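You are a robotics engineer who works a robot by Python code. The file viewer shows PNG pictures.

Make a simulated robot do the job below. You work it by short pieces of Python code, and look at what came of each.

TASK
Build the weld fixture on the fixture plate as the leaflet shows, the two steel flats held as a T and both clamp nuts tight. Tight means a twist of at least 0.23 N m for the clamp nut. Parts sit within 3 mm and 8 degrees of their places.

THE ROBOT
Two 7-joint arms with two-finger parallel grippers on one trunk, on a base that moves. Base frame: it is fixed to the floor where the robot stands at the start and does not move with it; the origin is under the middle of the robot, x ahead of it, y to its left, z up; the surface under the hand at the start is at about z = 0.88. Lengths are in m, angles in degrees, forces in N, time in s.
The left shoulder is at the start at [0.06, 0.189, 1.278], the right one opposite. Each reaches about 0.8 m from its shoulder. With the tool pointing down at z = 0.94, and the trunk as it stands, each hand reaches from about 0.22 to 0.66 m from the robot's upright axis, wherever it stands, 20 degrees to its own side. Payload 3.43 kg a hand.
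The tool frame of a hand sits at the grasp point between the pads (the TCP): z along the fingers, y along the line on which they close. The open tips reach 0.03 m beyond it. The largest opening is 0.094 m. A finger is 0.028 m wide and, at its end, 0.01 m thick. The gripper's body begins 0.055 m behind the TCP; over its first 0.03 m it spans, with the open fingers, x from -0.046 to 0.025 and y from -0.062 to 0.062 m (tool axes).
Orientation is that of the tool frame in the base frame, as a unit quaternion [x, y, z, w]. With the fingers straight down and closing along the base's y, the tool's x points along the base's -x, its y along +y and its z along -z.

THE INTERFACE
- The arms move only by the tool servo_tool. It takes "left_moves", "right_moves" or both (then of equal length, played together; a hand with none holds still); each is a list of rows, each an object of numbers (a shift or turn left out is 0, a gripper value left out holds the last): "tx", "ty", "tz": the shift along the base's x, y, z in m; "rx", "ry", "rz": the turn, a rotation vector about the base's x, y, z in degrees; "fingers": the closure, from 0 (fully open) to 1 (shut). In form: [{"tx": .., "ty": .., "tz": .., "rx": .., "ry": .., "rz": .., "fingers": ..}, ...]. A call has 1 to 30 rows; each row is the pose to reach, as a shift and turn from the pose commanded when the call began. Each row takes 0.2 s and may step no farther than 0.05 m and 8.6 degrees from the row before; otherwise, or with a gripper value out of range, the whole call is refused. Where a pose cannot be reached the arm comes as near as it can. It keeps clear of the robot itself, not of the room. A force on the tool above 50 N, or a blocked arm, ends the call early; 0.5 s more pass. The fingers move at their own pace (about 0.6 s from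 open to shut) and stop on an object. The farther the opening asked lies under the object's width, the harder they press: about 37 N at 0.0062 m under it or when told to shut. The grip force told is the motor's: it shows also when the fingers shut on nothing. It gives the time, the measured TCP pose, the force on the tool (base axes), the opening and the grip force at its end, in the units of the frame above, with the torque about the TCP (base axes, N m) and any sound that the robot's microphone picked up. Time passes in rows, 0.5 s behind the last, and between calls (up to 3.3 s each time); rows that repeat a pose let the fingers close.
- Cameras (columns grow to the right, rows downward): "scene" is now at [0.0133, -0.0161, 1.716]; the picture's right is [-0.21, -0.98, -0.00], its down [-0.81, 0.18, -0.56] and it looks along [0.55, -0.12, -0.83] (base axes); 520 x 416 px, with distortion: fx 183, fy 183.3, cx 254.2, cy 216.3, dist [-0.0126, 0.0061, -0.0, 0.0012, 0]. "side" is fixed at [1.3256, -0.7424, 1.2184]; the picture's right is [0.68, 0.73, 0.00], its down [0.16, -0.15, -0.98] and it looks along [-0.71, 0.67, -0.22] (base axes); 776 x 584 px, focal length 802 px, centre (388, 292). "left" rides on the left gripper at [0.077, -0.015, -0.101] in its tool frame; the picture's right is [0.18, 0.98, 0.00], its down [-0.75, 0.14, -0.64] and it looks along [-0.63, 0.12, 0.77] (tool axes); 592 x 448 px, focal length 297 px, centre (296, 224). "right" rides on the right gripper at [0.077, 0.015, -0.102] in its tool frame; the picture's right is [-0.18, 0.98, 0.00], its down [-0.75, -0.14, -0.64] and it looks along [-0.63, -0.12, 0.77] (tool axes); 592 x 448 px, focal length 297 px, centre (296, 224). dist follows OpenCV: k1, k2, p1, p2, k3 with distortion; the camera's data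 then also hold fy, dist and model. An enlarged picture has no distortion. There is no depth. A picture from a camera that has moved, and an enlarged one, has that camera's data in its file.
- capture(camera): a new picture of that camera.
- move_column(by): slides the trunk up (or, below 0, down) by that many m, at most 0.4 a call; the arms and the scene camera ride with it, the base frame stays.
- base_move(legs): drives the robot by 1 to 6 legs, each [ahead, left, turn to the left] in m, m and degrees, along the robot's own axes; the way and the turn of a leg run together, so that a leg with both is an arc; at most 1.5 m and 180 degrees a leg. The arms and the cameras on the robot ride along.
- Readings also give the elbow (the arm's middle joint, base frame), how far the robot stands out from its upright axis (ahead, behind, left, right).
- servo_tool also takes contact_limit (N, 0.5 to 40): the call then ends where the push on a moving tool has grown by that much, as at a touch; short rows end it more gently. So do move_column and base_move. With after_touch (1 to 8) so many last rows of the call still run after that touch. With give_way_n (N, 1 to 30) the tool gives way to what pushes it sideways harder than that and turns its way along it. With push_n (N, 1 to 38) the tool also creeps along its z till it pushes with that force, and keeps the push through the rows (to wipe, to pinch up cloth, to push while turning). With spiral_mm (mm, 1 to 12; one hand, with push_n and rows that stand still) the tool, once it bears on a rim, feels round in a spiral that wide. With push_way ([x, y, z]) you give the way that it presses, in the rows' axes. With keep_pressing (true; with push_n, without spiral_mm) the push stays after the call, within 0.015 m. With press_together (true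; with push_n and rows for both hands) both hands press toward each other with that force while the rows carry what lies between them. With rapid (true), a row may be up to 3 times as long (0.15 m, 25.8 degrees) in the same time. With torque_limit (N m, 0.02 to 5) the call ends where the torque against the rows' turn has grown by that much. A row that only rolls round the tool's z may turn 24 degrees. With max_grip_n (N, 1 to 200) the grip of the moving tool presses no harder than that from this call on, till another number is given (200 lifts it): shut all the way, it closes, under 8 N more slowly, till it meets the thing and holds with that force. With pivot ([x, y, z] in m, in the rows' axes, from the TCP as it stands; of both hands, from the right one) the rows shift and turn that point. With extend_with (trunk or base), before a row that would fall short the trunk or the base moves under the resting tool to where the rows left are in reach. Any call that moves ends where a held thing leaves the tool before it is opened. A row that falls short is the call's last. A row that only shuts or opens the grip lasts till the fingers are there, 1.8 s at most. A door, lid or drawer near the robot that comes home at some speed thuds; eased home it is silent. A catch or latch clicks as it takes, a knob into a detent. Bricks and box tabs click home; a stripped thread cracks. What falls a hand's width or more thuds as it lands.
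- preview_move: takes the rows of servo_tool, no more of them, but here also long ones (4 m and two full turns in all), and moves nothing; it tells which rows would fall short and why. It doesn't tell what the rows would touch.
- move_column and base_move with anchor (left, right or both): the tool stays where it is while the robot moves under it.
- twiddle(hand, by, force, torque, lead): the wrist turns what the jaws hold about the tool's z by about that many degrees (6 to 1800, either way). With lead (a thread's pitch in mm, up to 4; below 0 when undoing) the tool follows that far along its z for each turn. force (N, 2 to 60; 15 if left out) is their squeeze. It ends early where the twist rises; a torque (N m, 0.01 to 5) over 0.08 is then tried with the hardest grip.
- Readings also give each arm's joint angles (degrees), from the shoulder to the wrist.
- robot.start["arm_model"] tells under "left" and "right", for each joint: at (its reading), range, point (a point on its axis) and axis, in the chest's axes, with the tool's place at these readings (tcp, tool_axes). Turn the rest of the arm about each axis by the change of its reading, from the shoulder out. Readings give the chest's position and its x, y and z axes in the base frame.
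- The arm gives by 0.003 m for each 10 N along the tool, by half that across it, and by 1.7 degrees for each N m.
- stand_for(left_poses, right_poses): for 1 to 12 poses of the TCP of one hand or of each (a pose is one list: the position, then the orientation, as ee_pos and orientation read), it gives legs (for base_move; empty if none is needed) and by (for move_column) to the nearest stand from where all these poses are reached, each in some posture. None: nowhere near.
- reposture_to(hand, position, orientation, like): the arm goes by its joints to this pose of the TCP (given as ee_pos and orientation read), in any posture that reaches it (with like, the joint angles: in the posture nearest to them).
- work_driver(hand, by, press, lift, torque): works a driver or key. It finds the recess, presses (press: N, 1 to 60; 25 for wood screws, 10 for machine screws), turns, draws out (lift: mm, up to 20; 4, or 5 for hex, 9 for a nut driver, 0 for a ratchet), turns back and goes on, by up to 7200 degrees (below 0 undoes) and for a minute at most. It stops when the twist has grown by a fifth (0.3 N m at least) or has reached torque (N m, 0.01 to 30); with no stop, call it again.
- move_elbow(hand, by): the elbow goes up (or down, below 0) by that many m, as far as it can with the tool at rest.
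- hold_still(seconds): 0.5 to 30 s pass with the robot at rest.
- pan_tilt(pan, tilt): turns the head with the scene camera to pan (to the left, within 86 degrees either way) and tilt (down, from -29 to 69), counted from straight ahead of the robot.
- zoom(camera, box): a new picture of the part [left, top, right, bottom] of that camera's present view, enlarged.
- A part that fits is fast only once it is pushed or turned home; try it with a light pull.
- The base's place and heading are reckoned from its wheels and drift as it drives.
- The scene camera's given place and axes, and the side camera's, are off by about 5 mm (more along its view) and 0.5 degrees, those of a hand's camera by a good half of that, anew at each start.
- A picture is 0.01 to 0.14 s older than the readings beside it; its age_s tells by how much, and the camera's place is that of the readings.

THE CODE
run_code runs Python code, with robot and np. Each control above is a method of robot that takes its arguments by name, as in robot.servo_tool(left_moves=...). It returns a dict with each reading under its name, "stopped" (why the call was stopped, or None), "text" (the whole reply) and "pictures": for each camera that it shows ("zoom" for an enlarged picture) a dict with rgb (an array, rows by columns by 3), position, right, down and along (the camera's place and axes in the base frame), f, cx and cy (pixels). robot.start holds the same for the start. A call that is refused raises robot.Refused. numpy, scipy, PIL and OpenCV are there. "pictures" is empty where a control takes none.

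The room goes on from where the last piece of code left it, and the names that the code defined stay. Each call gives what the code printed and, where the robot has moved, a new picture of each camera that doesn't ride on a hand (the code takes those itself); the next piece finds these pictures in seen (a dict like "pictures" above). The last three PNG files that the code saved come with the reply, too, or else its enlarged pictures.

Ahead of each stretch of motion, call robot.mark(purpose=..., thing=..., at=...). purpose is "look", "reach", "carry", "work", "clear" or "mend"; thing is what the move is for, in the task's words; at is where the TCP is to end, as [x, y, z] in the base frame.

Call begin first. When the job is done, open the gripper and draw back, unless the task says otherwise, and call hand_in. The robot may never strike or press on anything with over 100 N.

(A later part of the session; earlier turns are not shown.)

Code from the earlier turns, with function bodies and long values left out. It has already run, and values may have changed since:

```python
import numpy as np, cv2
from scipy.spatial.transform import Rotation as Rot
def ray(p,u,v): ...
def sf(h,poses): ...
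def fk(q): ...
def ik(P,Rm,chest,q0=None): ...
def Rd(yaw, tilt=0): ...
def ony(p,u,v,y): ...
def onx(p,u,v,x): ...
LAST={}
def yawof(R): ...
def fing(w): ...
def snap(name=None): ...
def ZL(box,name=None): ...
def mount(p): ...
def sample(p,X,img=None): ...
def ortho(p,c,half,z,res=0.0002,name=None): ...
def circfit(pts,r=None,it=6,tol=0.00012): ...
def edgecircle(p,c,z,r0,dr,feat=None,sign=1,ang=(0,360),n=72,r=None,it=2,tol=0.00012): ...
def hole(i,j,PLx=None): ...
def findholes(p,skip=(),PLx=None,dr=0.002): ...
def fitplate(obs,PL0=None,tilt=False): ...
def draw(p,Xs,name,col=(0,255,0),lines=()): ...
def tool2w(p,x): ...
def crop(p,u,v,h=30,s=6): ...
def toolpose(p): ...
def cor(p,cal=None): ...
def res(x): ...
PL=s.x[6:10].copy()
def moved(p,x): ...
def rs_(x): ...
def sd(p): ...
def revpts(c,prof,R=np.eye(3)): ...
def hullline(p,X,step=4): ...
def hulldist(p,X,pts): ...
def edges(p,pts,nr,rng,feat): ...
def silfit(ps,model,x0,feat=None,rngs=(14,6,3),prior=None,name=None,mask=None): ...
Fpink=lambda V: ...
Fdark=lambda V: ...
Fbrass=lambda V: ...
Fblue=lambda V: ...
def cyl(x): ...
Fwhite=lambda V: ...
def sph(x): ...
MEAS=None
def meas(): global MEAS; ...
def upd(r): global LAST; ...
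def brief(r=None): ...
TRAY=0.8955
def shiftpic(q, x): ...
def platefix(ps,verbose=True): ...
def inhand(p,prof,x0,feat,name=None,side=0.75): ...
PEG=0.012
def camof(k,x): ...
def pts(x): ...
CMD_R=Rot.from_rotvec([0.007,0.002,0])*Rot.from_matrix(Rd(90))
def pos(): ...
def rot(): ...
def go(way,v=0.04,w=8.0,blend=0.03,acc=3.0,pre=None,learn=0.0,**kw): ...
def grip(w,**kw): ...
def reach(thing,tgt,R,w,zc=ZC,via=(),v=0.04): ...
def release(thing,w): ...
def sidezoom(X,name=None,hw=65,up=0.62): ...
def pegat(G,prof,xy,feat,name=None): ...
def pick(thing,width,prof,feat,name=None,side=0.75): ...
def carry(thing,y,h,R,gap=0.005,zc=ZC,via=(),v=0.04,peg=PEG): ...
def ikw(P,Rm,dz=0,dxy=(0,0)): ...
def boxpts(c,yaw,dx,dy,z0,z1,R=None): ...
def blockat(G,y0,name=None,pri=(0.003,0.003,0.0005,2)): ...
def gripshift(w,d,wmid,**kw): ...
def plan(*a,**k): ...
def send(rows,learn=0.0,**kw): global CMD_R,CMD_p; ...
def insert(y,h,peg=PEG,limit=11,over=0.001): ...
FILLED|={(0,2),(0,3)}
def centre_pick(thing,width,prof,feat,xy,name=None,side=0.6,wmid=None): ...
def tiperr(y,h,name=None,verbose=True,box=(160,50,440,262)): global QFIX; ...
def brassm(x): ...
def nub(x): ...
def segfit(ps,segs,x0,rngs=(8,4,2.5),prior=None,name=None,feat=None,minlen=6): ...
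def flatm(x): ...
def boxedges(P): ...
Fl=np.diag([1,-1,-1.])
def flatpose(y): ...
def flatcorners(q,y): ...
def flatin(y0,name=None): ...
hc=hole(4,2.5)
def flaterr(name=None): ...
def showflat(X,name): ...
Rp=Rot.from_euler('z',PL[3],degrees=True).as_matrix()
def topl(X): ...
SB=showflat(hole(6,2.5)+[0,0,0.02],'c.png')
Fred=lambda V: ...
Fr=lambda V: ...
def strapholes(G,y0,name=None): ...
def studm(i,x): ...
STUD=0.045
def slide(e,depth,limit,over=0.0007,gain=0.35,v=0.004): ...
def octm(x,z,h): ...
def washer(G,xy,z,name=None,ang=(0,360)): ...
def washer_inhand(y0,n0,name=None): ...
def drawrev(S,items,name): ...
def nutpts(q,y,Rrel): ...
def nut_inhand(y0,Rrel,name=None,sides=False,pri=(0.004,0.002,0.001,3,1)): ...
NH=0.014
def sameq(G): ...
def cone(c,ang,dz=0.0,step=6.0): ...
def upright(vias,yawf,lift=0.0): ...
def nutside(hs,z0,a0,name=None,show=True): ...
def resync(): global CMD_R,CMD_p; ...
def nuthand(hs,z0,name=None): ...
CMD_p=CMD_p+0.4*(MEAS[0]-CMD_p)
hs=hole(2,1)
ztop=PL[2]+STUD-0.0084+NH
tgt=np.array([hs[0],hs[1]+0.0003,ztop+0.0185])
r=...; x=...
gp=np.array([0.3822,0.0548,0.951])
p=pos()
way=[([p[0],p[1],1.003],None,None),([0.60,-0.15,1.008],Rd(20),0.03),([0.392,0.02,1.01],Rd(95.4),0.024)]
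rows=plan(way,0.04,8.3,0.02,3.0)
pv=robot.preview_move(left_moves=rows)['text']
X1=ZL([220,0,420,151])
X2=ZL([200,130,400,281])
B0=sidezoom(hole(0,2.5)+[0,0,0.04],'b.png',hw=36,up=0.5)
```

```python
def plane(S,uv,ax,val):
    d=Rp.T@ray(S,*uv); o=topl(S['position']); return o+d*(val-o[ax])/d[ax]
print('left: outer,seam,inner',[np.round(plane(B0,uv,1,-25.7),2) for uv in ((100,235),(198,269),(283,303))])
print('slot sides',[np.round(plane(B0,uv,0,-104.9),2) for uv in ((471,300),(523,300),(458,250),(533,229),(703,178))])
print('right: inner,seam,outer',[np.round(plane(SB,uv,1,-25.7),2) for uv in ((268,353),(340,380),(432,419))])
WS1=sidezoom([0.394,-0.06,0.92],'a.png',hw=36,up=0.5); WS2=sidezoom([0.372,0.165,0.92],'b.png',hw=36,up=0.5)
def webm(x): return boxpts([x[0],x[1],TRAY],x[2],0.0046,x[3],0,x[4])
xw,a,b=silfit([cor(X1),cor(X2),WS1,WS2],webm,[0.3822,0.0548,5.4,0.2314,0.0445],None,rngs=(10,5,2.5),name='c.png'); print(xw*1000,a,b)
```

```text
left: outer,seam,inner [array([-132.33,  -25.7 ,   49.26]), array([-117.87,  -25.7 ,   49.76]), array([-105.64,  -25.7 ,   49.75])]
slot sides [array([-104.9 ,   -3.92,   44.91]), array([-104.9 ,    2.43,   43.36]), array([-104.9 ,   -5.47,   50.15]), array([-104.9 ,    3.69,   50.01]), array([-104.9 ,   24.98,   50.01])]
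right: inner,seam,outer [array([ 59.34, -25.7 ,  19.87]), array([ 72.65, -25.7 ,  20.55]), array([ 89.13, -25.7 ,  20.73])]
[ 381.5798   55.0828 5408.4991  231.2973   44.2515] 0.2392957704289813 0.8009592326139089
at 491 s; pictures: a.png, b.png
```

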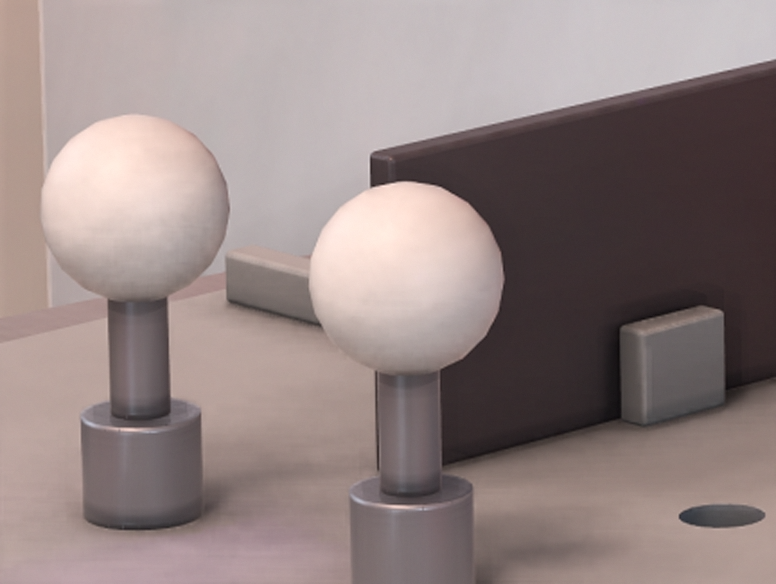

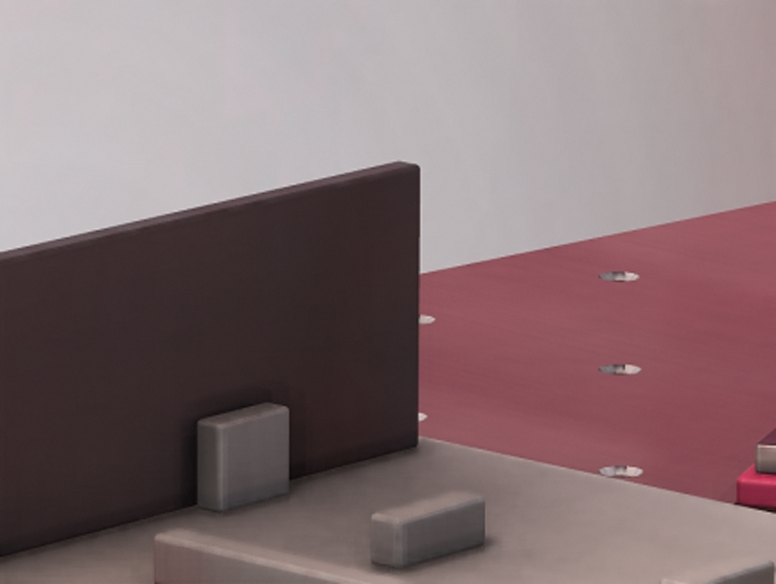

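```python
CMD_p=CMD_p+0.5*(MEAS[0]-CMD_p); CMD_R=Rot.from_rotvec(0.5*(Rot.from_matrix(MEAS[1])*CMD_R.inv()).as_rotvec())*CMD_R
WL,WH,WTH=0.2313,0.0443,0.0046
gp=np.array([0.3816,0.0551,0.949])
go([(gp+[0,0,0.035],Rd(95.4),0.02),(gp,Rd(95.4),0.02)],v=0.025,blend=0.012,acc=2,learn=0.5)
def webpts(q,y):
    # y: top edge middle in tool frame (3), turn about z, pitch about y, roll about x
    Rr=Rot.from_euler('zyx',y[3:6],degrees=True).as_matrix()
    L=np.array([[sx*WL/2,sy*WTH/2,z] for sx in(-1,1) for sy in(-1,1) for z in(WH,0)])
    return q['tcp']+(np.array(y[:3])+L@Rr.T)@q['R'].T
q=cor(ZL([230,0,430,151],'a.png'))
yweb=np.array([0,0,0.0092,0,0,0.])
yw_,a,b=silfit([q],lambda y:webpts(q,[0,y[0],0.0092,y[1],0,0]),[0,0],None,rngs=(16,6,3),name='a.png'); print(yw_,a,b)
```

```text
t 492.8 pos [382.1  53.7 947.4] yaw 95.45 z [-0.0021  0.0016 -1.    ] F [0.2, -0.1, 1.3] M [0.04, -0.01, 0.03] w 0.0199 gf 0.2 stop None
   meas-cmd mm [ 0.53 -1.44 -1.64] deg [0.09 0.12 0.05]
[ 0.0004 -0.0712] 0.24071952222976734 0.8377192982456141
at 493 s; pictures: scene, side, a.png
```

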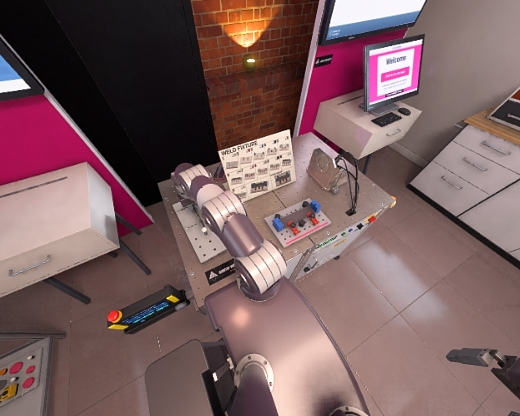

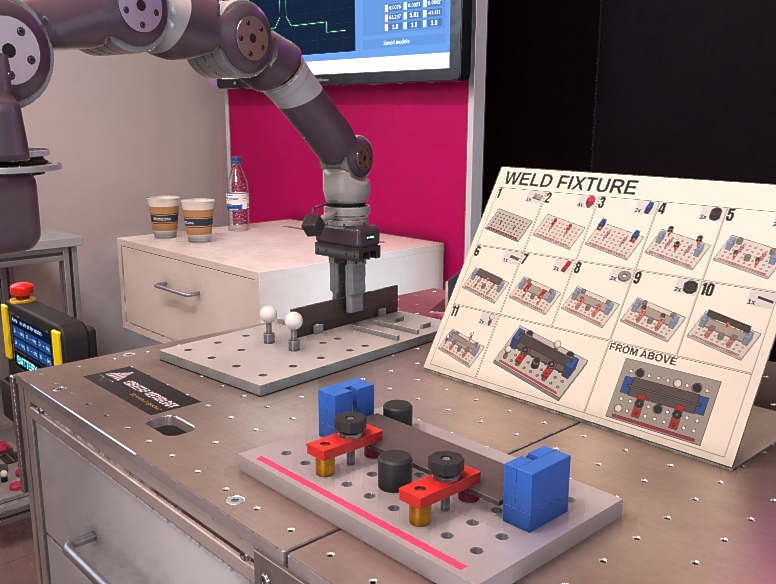

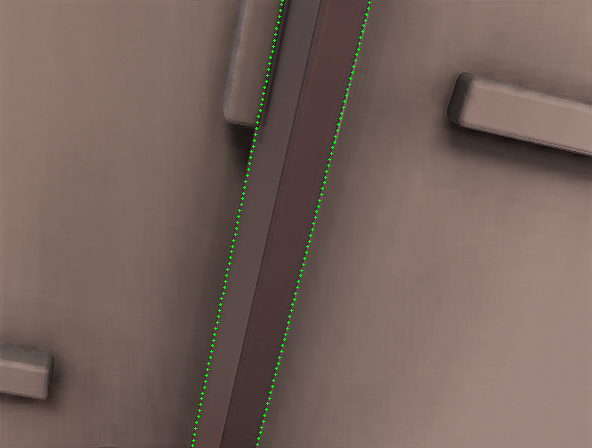

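```python
grip(0.0,max_grip_n=200)
p=pos(); yweb=np.array([-0.001,0,0.0085,0,0,0.]); Rw3=Rd(PL[3])
t=hc+[0,0,0.050+0.005+WH]-Rw3@yweb[:3]; fin=t-[0,0,0.055-0.0186]
way=[([p[0],p[1]-0.003,1.012],None,None),([0.41,0.0,1.024],Rd(88),None),([0.51,-0.14,1.024],Rd(55),None),([t[0]-0.05,t[1],1.024],Rw3,None),([t[0],t[1],1.022],Rw3,None),(t,Rw3,None)]
rows=plan(way,0.035,7,0.015,4.0); pv=robot.preview_move(left_moves=rows)['text']; print(len(rows),pv); assert 'every row' in pv
robot.mark(purpose='carry',thing='steel web flat',at=fin.tolist())
send(rows,0.25)
def webfit(y0,names=(None,None,None)):
    tiperr(np.zeros(3),hc,verbose=False)
    qa=sameq(ZL([230,0,430,151])); qb=sameq(ZL([200,130,400,281]))
    c=tool2w(qa,y0[:3]); ax=Rp[:,0]
    Sa=sidezoom(c-ax*0.105-[0,0,0.022],hw=50,up=0.5); Sb=sidezoom(c+ax*0.105-[0,0,0.022],hw=55,up=0.5)
    y0=np.array(y0,float); ps=[qa,Sa,Sb]
    y,a,b=silfit(ps,lambda y:webpts(qa,y),y0,None,rngs=(12,6,2.5),name=names[0],prior=lambda y:(y-y0)/np.array([0.003,0.0005,0.002,0.3,1,0.3]))
    P=np.array([topl(X) for X in webpts(qa,y)])
    print('web in tool',np.round(y[:3]*1000,2),np.round(y[3:],2),round(a,2),round(b,2),'true-cmd',np.round((qa['tcp']-CMD_p)*1000,2))
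    A=P[[0,2]].mean(0);B=P[[4,6]].mean(0); print('bottom ends',np.round(B,2),np.round(A,2),'top mid y',round(P[[1,3,5,7],1].mean(),2))
    return y,(A+B)/2000
yweb,ew=webfit(yweb,('a.png',)); snap('b.png');
```

```text
t 493.3 pos [382.1  53.2 947.1] yaw 95.46 z [-0.0029  0.001  -1.    ] F [-0.7, -0.4, 0.5] M [-0.06, 0.02, 0.0] w 0.0047 gf 36.8 stop None
   meas-cmd mm [ 0.44 -1.61 -1.53] deg [0.04 0.14 0.05]
23 every row is in reach
t 498.9 pos [ 842.  -229.1 1006.6] yaw 0.73 z [ 0.0014 -0.0035 -1.    ] F [0.6, 0.8, -3.8] M [0.01, 0.01, -0.03] w 0.0047 gf 37.5 stop None
   meas-cmd mm [0.57 0.42 0.76] deg [-0.2  -0.08  0.15]
web in tool [-0.93  0.06  8.92] [-0.05  0.05  0.3 ] 0.21 0.95 true-cmd [ 1.06 -0.56  1.2 ]
bottom ends [-114.56   -1.21   55.76] [116.74  -0.38  55.96] top mid y -0.48
at 499 s; pictures: scene, side, b.png
```

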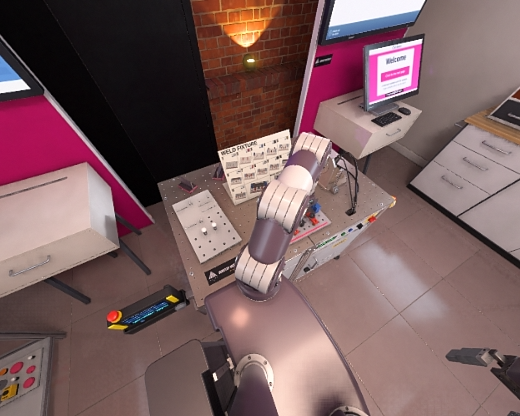

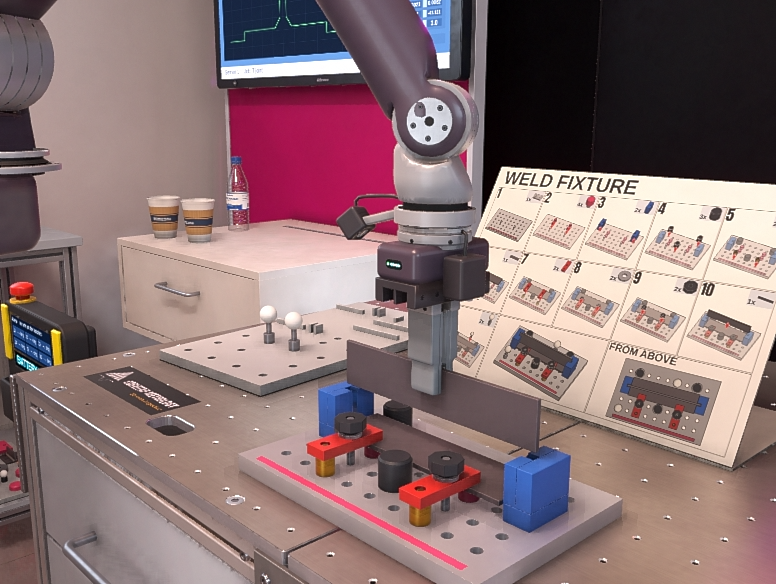

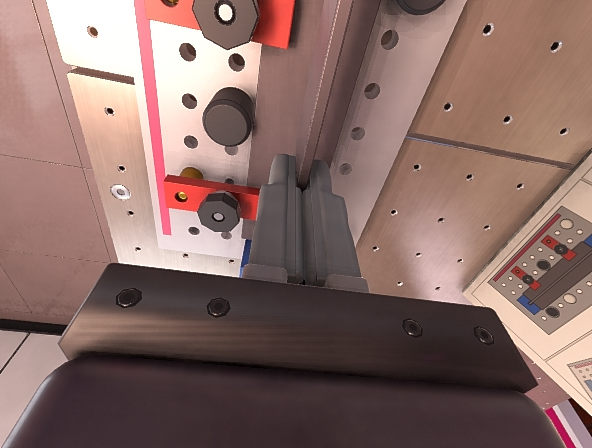

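```python
zs=np.r_[0.002,0.0045,0.0065,0.009,np.linspace(0.013,0.033,6),0.0358,0.0378]
send([dict(tx=-0.0008,ty=0.00045,tz=-float(z)) for z in zs],contact_limit=6)
yweb,ew=webfit(yweb)
sidezoom(hole(0.5,2.5)+[0,0,0.04],'a.png',hw=50,up=0.5); sidezoom(hole(7.3,2.5)+[0,0,0.04],'b.png',hw=60,up=0.5);
```

```text
t 501.6 pos [ 839.7 -229.7  969. ] yaw 0.71 z [ 0.0019 -0.0001 -1.    ] F [0.4, -0.4, -1.8] M [0.04, -0.16, -0.15] w 0.0047 gf 37.0 stop None
   meas-cmd mm [-1.03 -0.67  0.97] deg [ 0.01 -0.1   0.11]
web in tool [-0.7   0.21  9.09] [-0.03  0.05  0.06] 0.03 0.93 true-cmd [ 1.18 -0.89  2.35]
bottom ends [-115.52   -0.47   19.06] [115.78  -0.06  19.02] top mid y -0.19
at 502 s; pictures: scene, side, a.png, b.png
```

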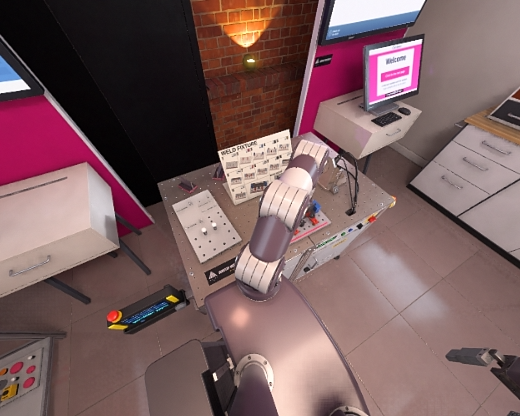

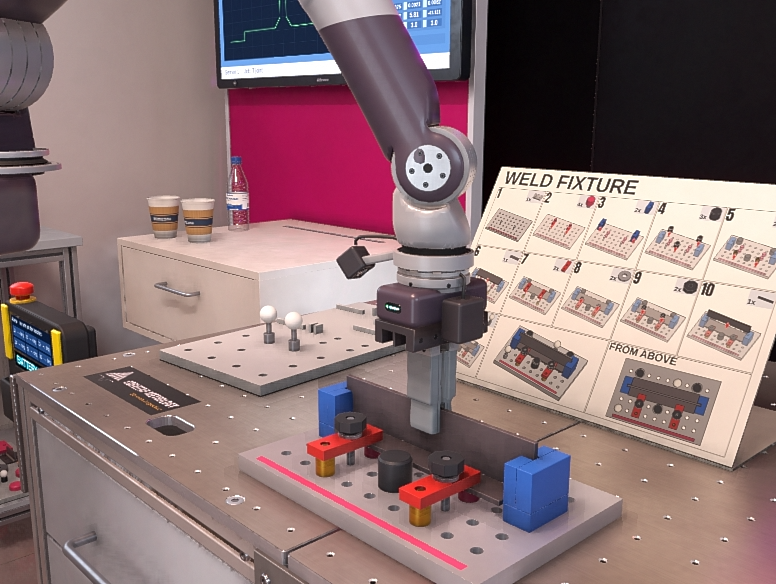

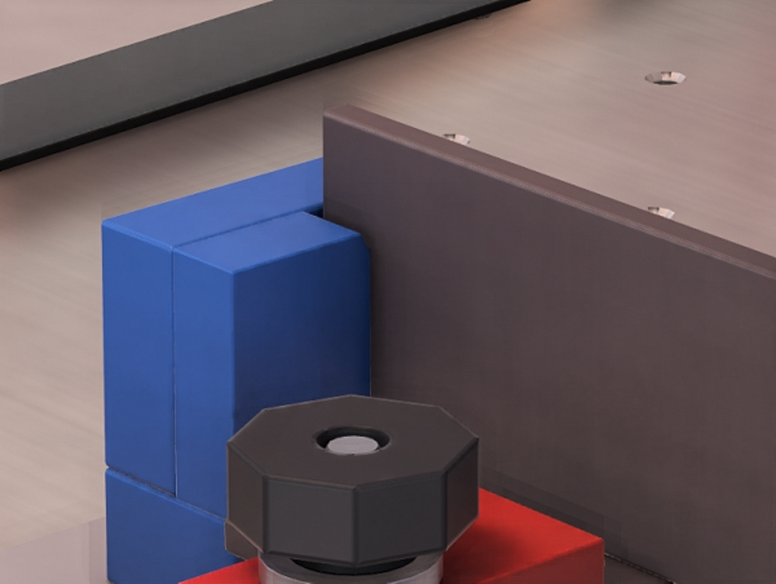

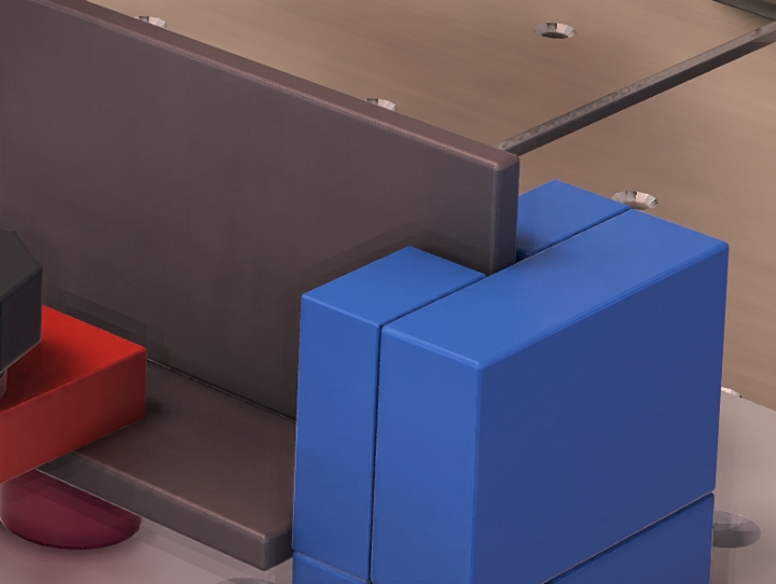

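```python
BR=0.0124
for uv,xy in (((135,207),[0.3871,-0.0961]),((406,278),[0.4404,-0.091])):
    print(silfit([WS1],lambda x:sph([xy[0]+x[0]*0.55,xy[1]+x[0]*0.83,x[1],x[2]]),[0,0.9377,BR],None,rngs=(8,3)))
release('steel web flat',0.02)
bc=np.array([0.4402,-0.0908,0.9375]); tgt=bc+[0,0,0.018]
reach('tooling ball',tgt,Rd(90),0.038,zc=1.01)
def ball_inhand(y0,name=None,sides=False):
    G=ZL([225,125,365,231]); q=cor(G); y0=np.array(y0,float)
    mask=None if sides else (lambda p,pts,nr:(np.abs(nr@np.array([0.985,0.17]))<0.85)&~((pts[:,0]<240)&(pts[:,1]>225)))
    y,a,b=silfit([q],lambda y:sph([*tool2w(q,y),BR]),y0,None,rngs=(20,8,3),name=name,mask=mask,prior=lambda y:(y-y0)/np.array([0.004,0.003,0.001]))
    print('ball centre in tool',np.round(y*1000,2),round(a,2),round(b,2)); return y
yb0=ball_inhand([0,0,0.018],'a.png',sides=True)
sidezoom(hc+[0,0,0.03],'b.png',hw=140,up=0.5);
```

```text
(array([0.    , 0.9374, 0.0124]), np.float64(0.2862428726255075), np.float64(0.9285714285714286))
(array([0.0002, 0.9373, 0.0124]), np.float64(0.2862936171352999), np.float64(0.9763779527559056))
t 503.2 pos [ 839.9 -229.   970. ] yaw 0.65 z [-0.0004 -0.0028 -1.    ] F [-1.2, 0.4, 0.1] M [0.0, 0.0, 0.02] w 0.0196 gf 0.0 stop None
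   meas-cmd mm [-0.84 -0.01  1.96] deg [-0.14  0.03  0.05]
t 507.9 pos [441.6 -89.9 955.2] yaw 90.04 z [-0.0039 -0.0025 -1.    ] F [0.4, -0.7, -0.6] M [0.05, 0.01, 0.03] w 0.038 gf 0.0 stop None
   meas-cmd mm [ 1.36  0.94 -0.33] deg [-0.14  0.22  0.04]
ball centre in tool [ 0.81  1.44 18.88] 0.29 0.97
at 508 s; pictures: scene, side, a.png, b.png
```

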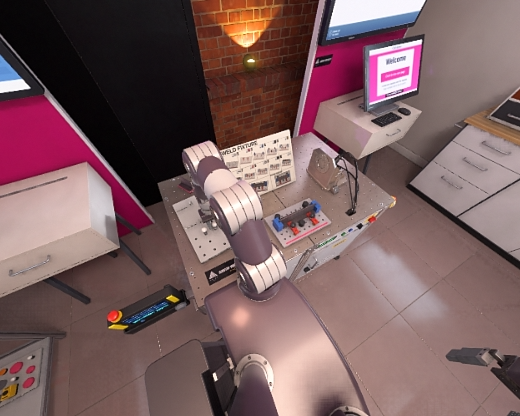

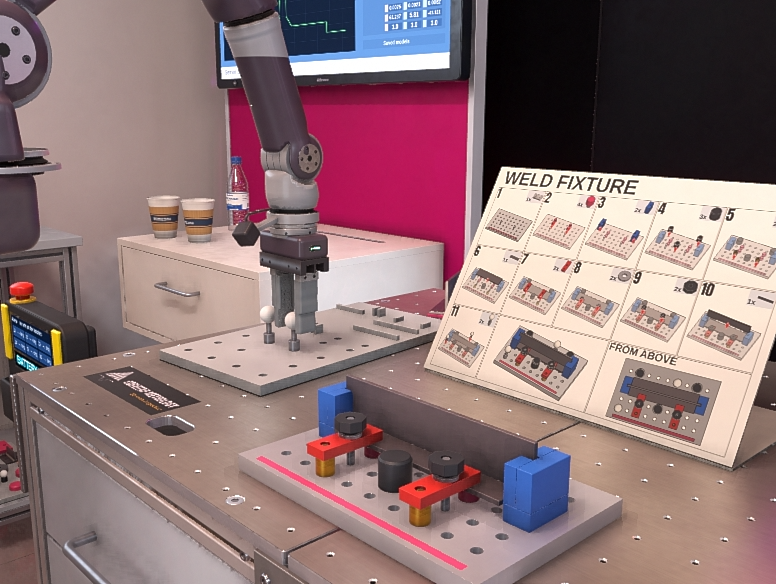

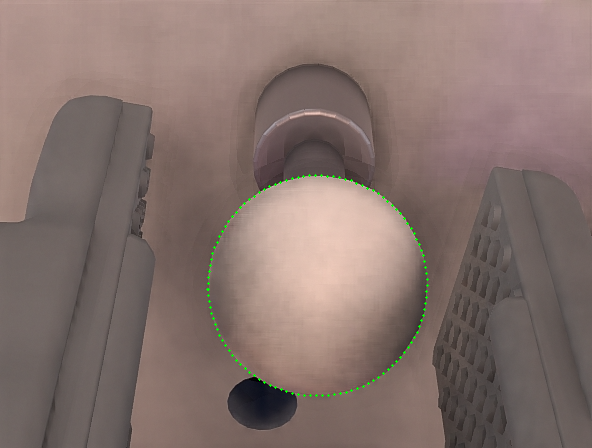

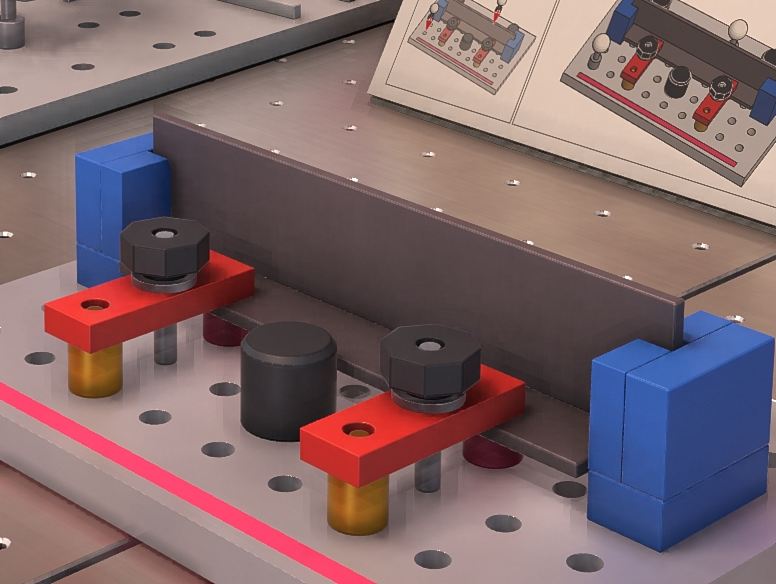

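```python
gripshift(0.012,MEAS[1]@np.array([0,0.0012,0]),0.031)
BH=0.0419
def ballfoot(yb0,name=None):
    """tilt of the stem from the outline of its foot cylinder; returns the foot's place and axis in the tool frame"""
    G=ZL([245,125,345,201]); q=cor(G)
    def model(t):
        Rr=Rot.from_euler('xy',t,degrees=True).as_matrix(); c=yb0+Rr@[0,0,BH]
        return revpts(tool2w(q,c),[(0.008,0),(0.008,0.0138)],q['R']@Rr@Fl)
    t,a,b=silfit([q],model,[0,0],None,rngs=(12,6,3),name=name,mask=lambda p,pts,nr:nr[:,1]<0.3,prior=lambda t:t/3)
    ax=Rot.from_euler('xy',t,degrees=True).as_matrix()[:,2]; print('stem tilt',np.round(t,2),round(a,2),round(b,2)); return yb0+ax*BH,ax
yb0=ball_inhand([yb0[0],0,yb0[2]]); y,ax=ballfoot(yb0)
h=hole(5,4); carry('tooling ball',y,h,Rd(90),zc=1.036,gap=0.006)
yb0=ball_inhand(yb0); y,ax=ballfoot(yb0,'a.png')
e=tiperr(y+ax*PEG,h,'b.png',box=(130,30,470,287))
```

```text
t 508.5 pos [439.2 -89.9 955.3] yaw 90.11 z [-0.0028 -0.0015 -1.    ] F [1.3, -0.2, -0.1] M [0.07, -0.03, 0.01] w 0.0231 gf 36.8 stop None
   meas-cmd mm [ 0.03  0.82 -0.15] deg [-0.07  0.14  0.11]
ball centre in tool [ 0.23 -0.01 18.88] 0.31 0.98
stem tilt [-0.67 -0.21] 0.25 0.9
t 512.9 pos [ 874.5 -186.3  975.2] yaw 90.11 z [-0.0008 -0.0006 -1.    ] F [-0.4, 0.0, -1.0] M [-0.01, 0.0, 0.01] w 0.0231 gf 37.2 stop None
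   meas-cmd mm [ 1.97 -2.18 -1.61] deg [-0.03  0.05  0.11]
ball centre in tool [ 0.12  0.   18.98] 0.3 0.99
stem tilt [-0.65 -0.17] 0.21 0.87
holes 8 fix mm [-0.1   0.84  1.36] deg [ 0.02  0.11 -0.02] rms 0.087
tip-target mm [ 1.54 -1.23  5.66] true-cmd [ 1.68 -1.12 -0.08]
at 513 s; pictures: scene, side, a.png, b.png
```

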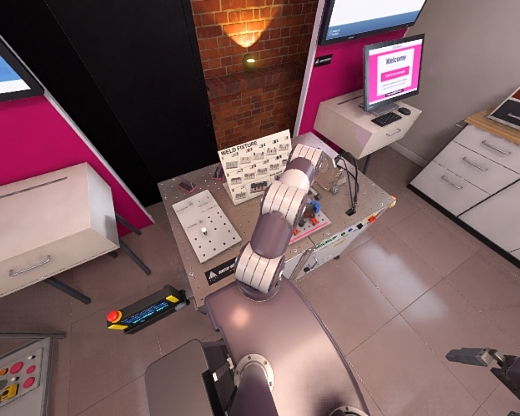

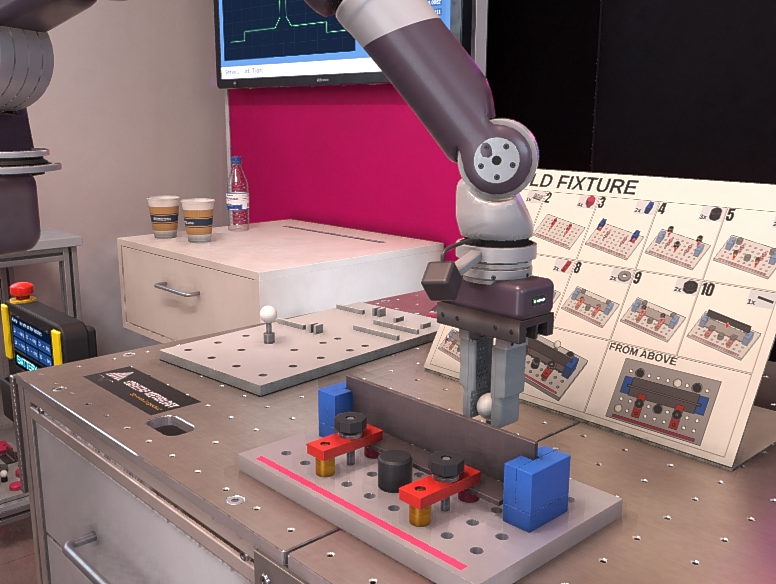

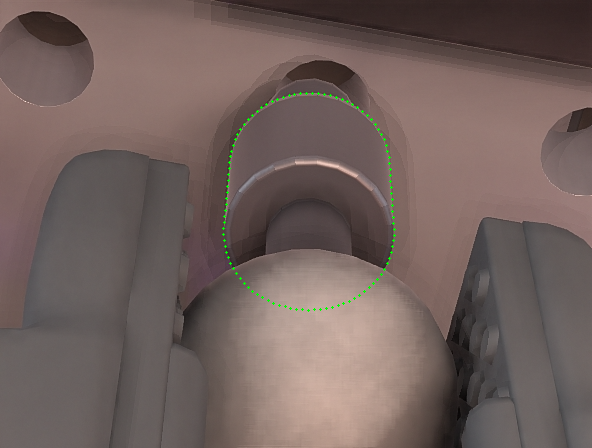

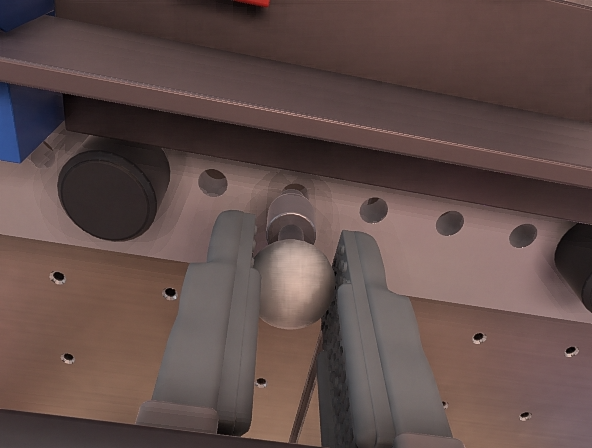

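```python
CMD_p=CMD_p+np.array([0.0011,-0.0008,0.0])
e=insert(y+(ax-[0,0,1])*PEG,h,limit=9)
assert abs(e[2])<0.0013
FILLED.add((5,4))
release('tooling ball',0.038)
ZL([200,90,400,241],'a.png')
bc=np.array([0.3871,-0.0961,0.9375]); tgt=bc+[0,0,0.018]
reach('tooling ball',tgt,Rd(90),0.038,zc=1.008)
yb0=ball_inhand([0,0,0.018],sides=True)
assert abs(yb0[1])<0.003
if abs(yb0[1])>0.0007: gripshift(0.012,MEAS[1]@np.array([0,0.8*yb0[1],0]),0.031)
else: grip(0.012)
yb0=ball_inhand([yb0[0],0,yb0[2]]); y,ax=ballfoot(yb0)
h=hole(0,0); carry('tooling ball',y,h,Rd(90),zc=1.01,gap=0.005,via=[([0.60,-0.26,1.01],None,None)])
yb0=ball_inhand(yb0); y,ax=ballfoot(yb0)
e=tiperr(y+ax*PEG,h,'b.png',box=(130,30,470,287))
S=sidezoom(h+[0,0,0.015],hw=50,up=0.5); draw(S,[tool2w(QFIX,y+ax*PEG),h],'c.png')
```

```text
holes 8 fix mm [-0.17  0.82  1.46] deg [ 0.02  0.05 -0.05] rms 0.055
tip-target mm [ 1.54 -1.25  5.76] true-cmd [ 0.5  -0.34  0.01]
t 514.4 pos [ 872.  -184.2  959.4] yaw 90.15 z [-0.0008  0.0011 -1.    ] F [-0.8, 0.2, 2.4] M [-0.03, 0.03, 0.01] w 0.0231 gf 37.1 stop None
   meas-cmd mm [-0.4  -0.24  1.54] deg [0.06 0.04 0.14]
holes 5 fix mm [ 0.31 -0.51 -0.07] deg [-0.01  0.02 -0.09] rms 0.04
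tip-target mm [-0.36 -0.47  0.45] true-cmd [-0.09 -0.75  1.47]
t 515.0 pos [ 871.6 -183.8  958.9] yaw 90.14 z [-0.0013  0.0002 -1.    ] F [0.4, -0.8, -0.3] M [0.03, 0.0, -0.01] w 0.0379 gf 0.1 stop None
   meas-cmd mm [-0.84  0.18  1.07] deg [0.01 0.07 0.13]
t 519.5 pos [384.9 -96.1 955.6] yaw 90.08 z [ 0.0006  0.0007 -1.    ] F [-0.7, 0.6, 0.3] M [-0.01, -0.01, 0.01] w 0.0379 gf 0.0 stop None
   meas-cmd mm [-2.24 -0.05  0.15] deg [ 0.04 -0.04  0.08]
ball centre in tool [-0.9  -1.55 18.61] 0.46 0.94
t 520.2 pos [386.9 -96.3 956.3] yaw 90.12 z [-0.0028 -0.0003 -1.    ] F [0.3, -0.4, 0.8] M [-0.01, 0.01, -0.03] w 0.0227 gf 37.5 stop None
   meas-cmd mm [-1.26 -0.16  0.8 ] deg [-0.02  0.16  0.12]
ball centre in tool [-0.84  0.05 18.54] 0.24 1.0
stem tilt [ 0.83 -0.06] 0.24 0.91
t 524.4 pos [ 720.5 -306.4  976.7] yaw 90.11 z [-0.0025 -0.0012 -1.    ] F [0.1, 0.6, -0.3] M [0.01, -0.03, 0.01] w 0.0227 gf 37.4 stop None
   meas-cmd mm [-2.17  0.14  1.31] deg [-0.07  0.14  0.11]
ball centre in tool [-0.98  0.02 18.6 ] 0.26 0.97
stem tilt [ 0.79 -0.04] 0.23 0.9
holes 7 fix mm [ 1.38 -0.22 -0.53] deg [ 0.09 -0.14 -0.08] rms 0.037
tip-target mm [-0.64  0.09  5.72] true-cmd [-0.57 -0.09  0.65]
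at 524 s; pictures: scene, side, a.png, b.png, c.png
```

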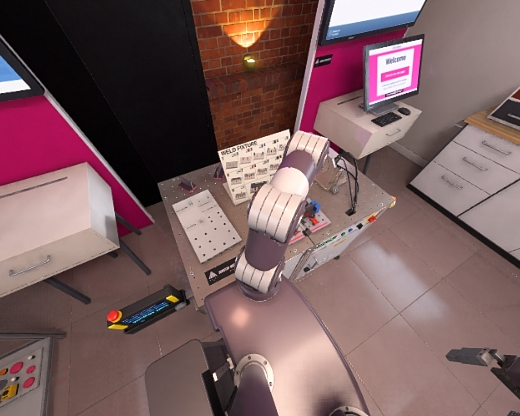

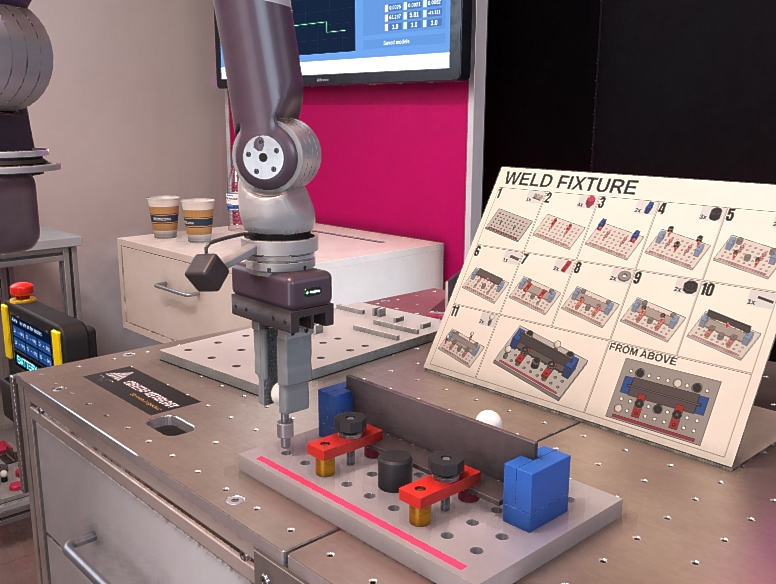

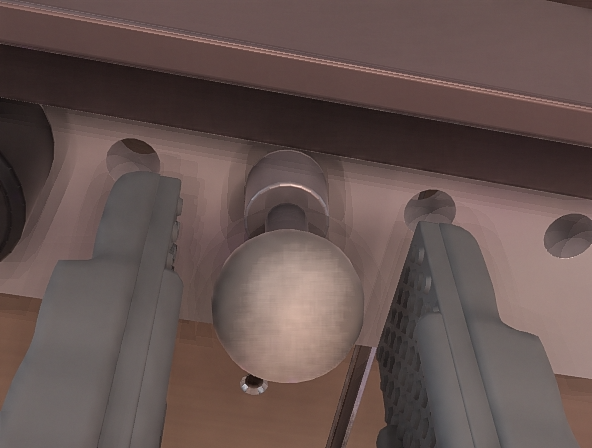

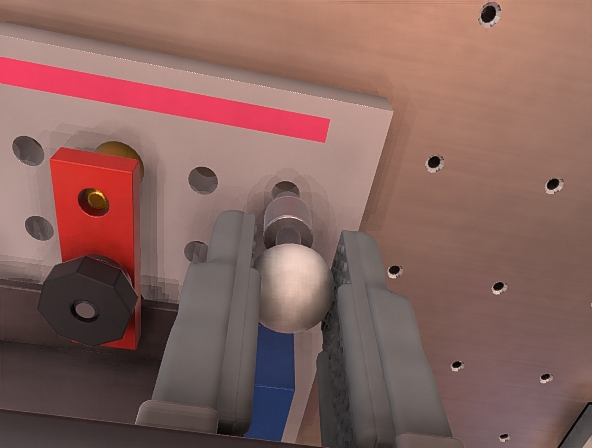

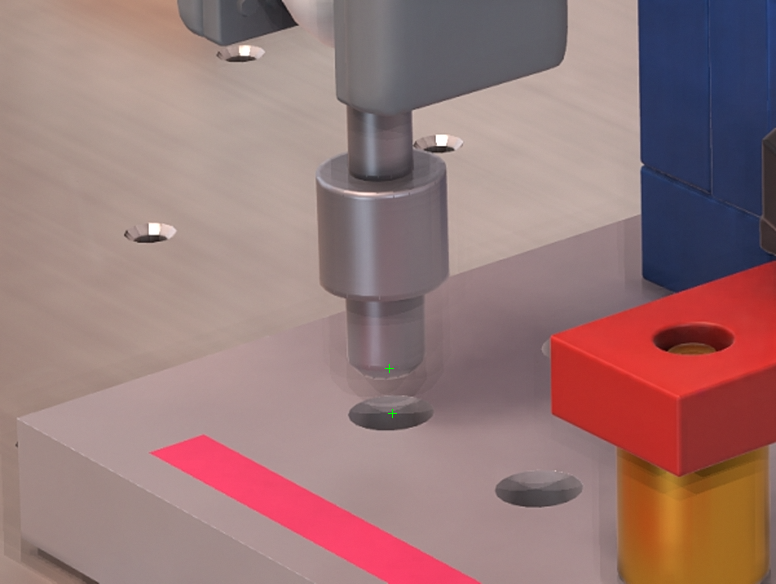

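```python
e=insert(y+(ax-[0,0,1])*PEG,h,limit=9)
assert abs(e[2])<0.0013
FILLED.add((0,0))
release('tooling ball',0.042)
p=pos(); end=[0.80,-0.33,1.13]
robot.mark(purpose='clear',thing='tooling ball',at=end)
go([([p[0],p[1],1.02],None,0.045),(end,Rd(85),0.094)],blend=0.03)
E0=snap('a.png'); E1=ZL([150,50,420,254],'b.png')
sidezoom(hc+[0,0,0.02],'c.png',hw=190,up=0.5);
```

```text
holes 5 fix mm [ 1.38 -0.23 -0.48] deg [ 0.09 -0.13 -0.09] rms 0.034
tip-target mm [-0.65  0.09  5.77] true-cmd [-0.57 -0.1   0.7 ]
t 525.9 pos [ 723.7 -306.9  958.8] yaw 90.15 z [ 0.0002  0.0009 -1.    ] F [0.2, 0.9, 3.9] M [0.02, 0.0, -0.02] w 0.0227 gf 37.0 stop None
   meas-cmd mm [ 0.8  -0.16  1.97] deg [ 0.06 -0.02  0.14]
holes 5 fix mm [-0.74  0.31  0.02] deg [-0.1   0.11 -0.07] rms 0.066
tip-target mm [0.34 0.13 0.29] true-cmd [0.06 0.15 1.99]
t 526.5 pos [ 721.8 -306.9  957.3] yaw 90.23 z [-0.0042  0.0005 -1.    ] F [0.0, 0.1, 0.0] M [-0.01, 0.0, 0.0] w 0.0417 gf 0.1 stop None
   meas-cmd mm [-1.13 -0.21  0.51] deg [0.04 0.22 0.22]
t 528.7 pos [ 799.9 -330.1 1130.8] yaw 85.03 z [ 0.0028 -0.0001 -1.    ] F [-0.6, -0.2, 0.8] M [0.02, 0.01, 0.01] w 0.0921 gf 0.1 stop None
   meas-cmd mm [-0.07 -0.05  0.77] deg [-0.   -0.16  0.03]
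at 529 s; pictures: scene, side, a.png, b.png, c.png
```

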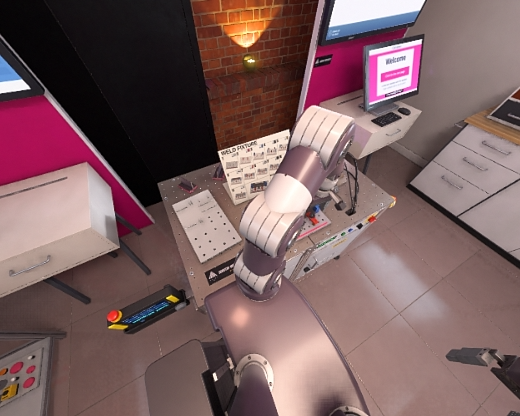

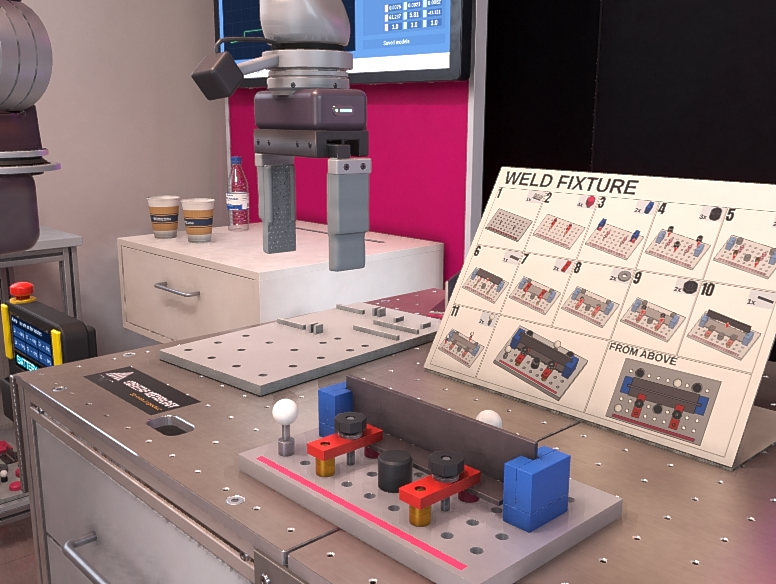

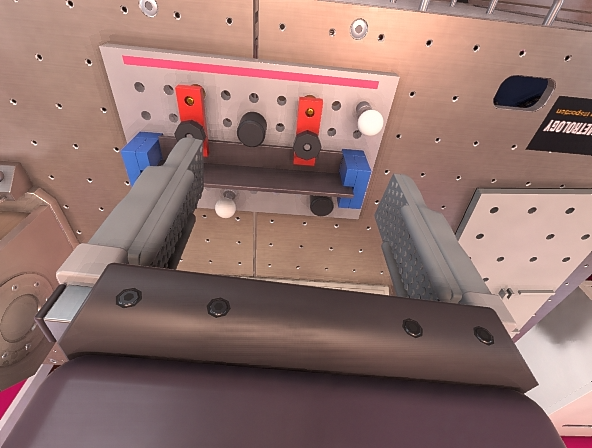

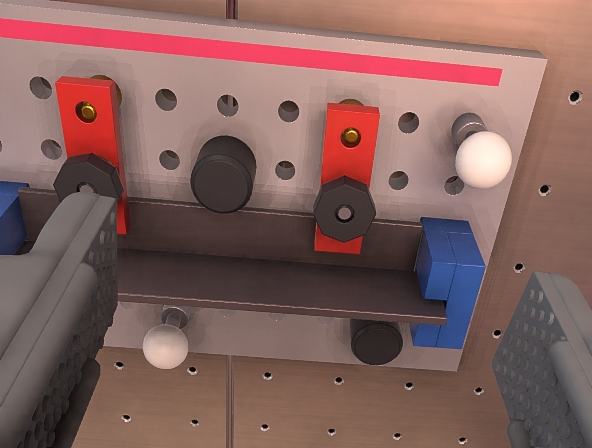

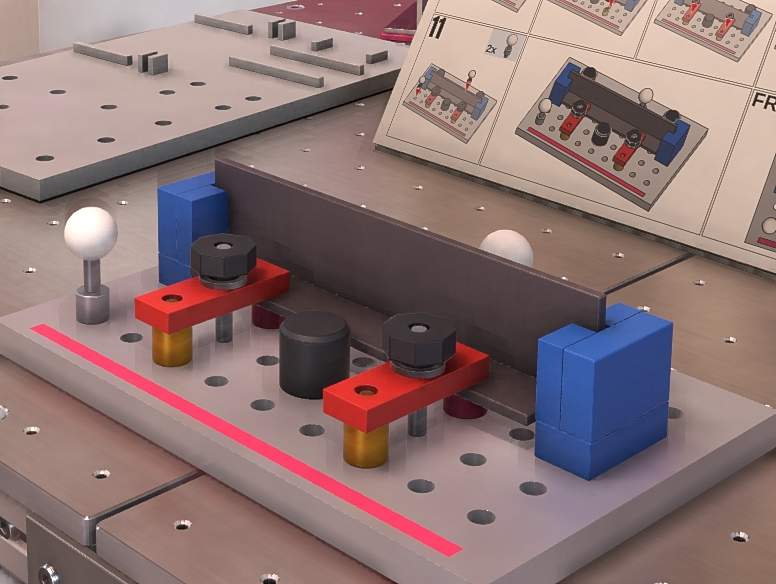

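```python
for ij in ((0,0),(5,4)):
    c=hole(*ij)+[0,0,BH]; S=sidezoom(c,hw=40,up=0.5)
    x,a,b=silfit([S],lambda x:sph([c[0]+0.68*x[0],c[1]+0.73*x[0],c[2]+x[1],BR]),[0,0],None,rngs=(14,6,3),mask=lambda p,pts,nr:nr[:,1]<(1 if ij==(0,0) else -0.2)); print('ball',ij,'off mm',np.round(x*1000,2),round(b,2))
Sa=sidezoom(hole(0.5,2.5)+[0,0,0.04],hw=50,up=0.5); Sb=sidezoom(hole(7.3,2.5)+[0,0,0.04],hw=60,up=0.5)
x,a,b=silfit([Sa,Sb],lambda x:boxpts(hc+Rp@[x[0],x[1],0],PL[3],WL,WTH,x[2],x[2]+WH),[0,0,0.0187],None,rngs=(8,3),mask=lambda p,pts,nr:nr[:,1]<0.3,prior=lambda x:x[1:2]/0.0003); print('web x,y,bottom mm',np.round(x*1000,2),round(b,2))
sidezoom(hole(2,1)+[0,0,0.03],'a.png',hw=45,up=0.5); sidezoom(hole(6,1)+[0,0,0.03],'b.png',hw=50,up=0.5);
```

```text
ball (0, 0) off mm [0.03 0.1 ] 0.82
ball (5, 4) off mm [-0.61  0.15] 0.98
web x,y,bottom mm [ 0.94 -1.61 19.75] 0.6
at 529 s; pictures: a.png, b.png
```

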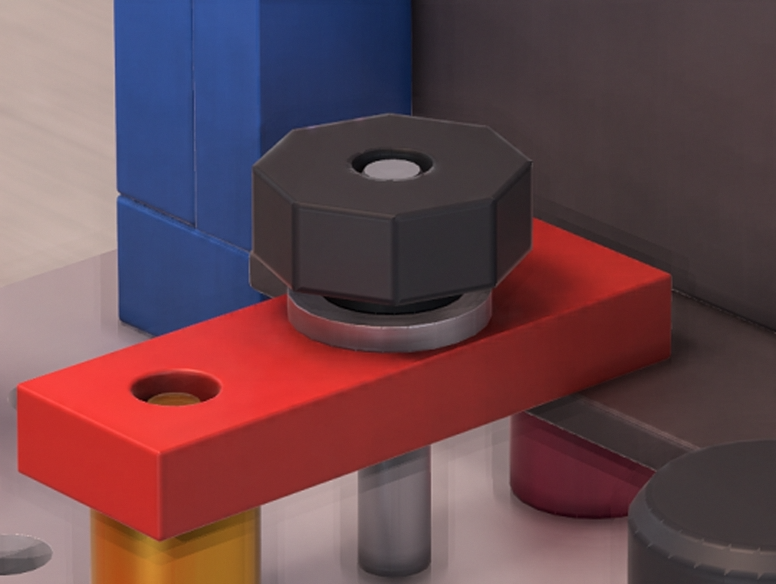

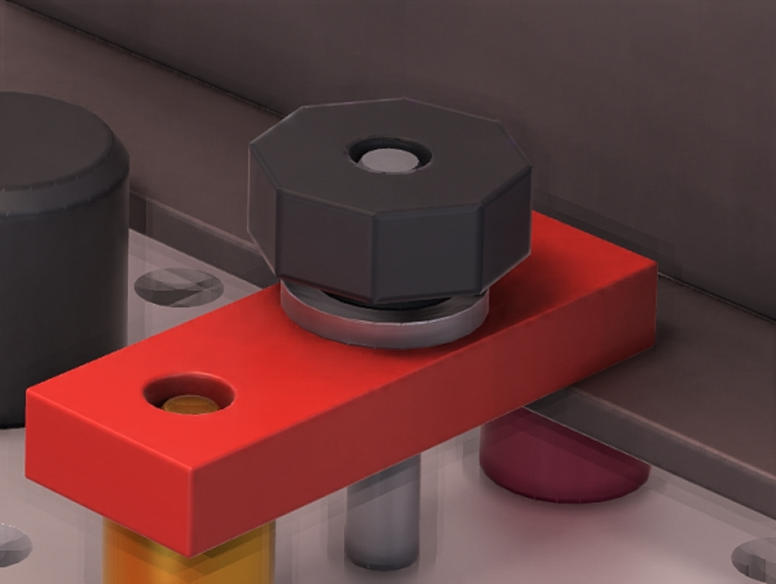

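Request:
hand_in()

```text
Handed in.
```

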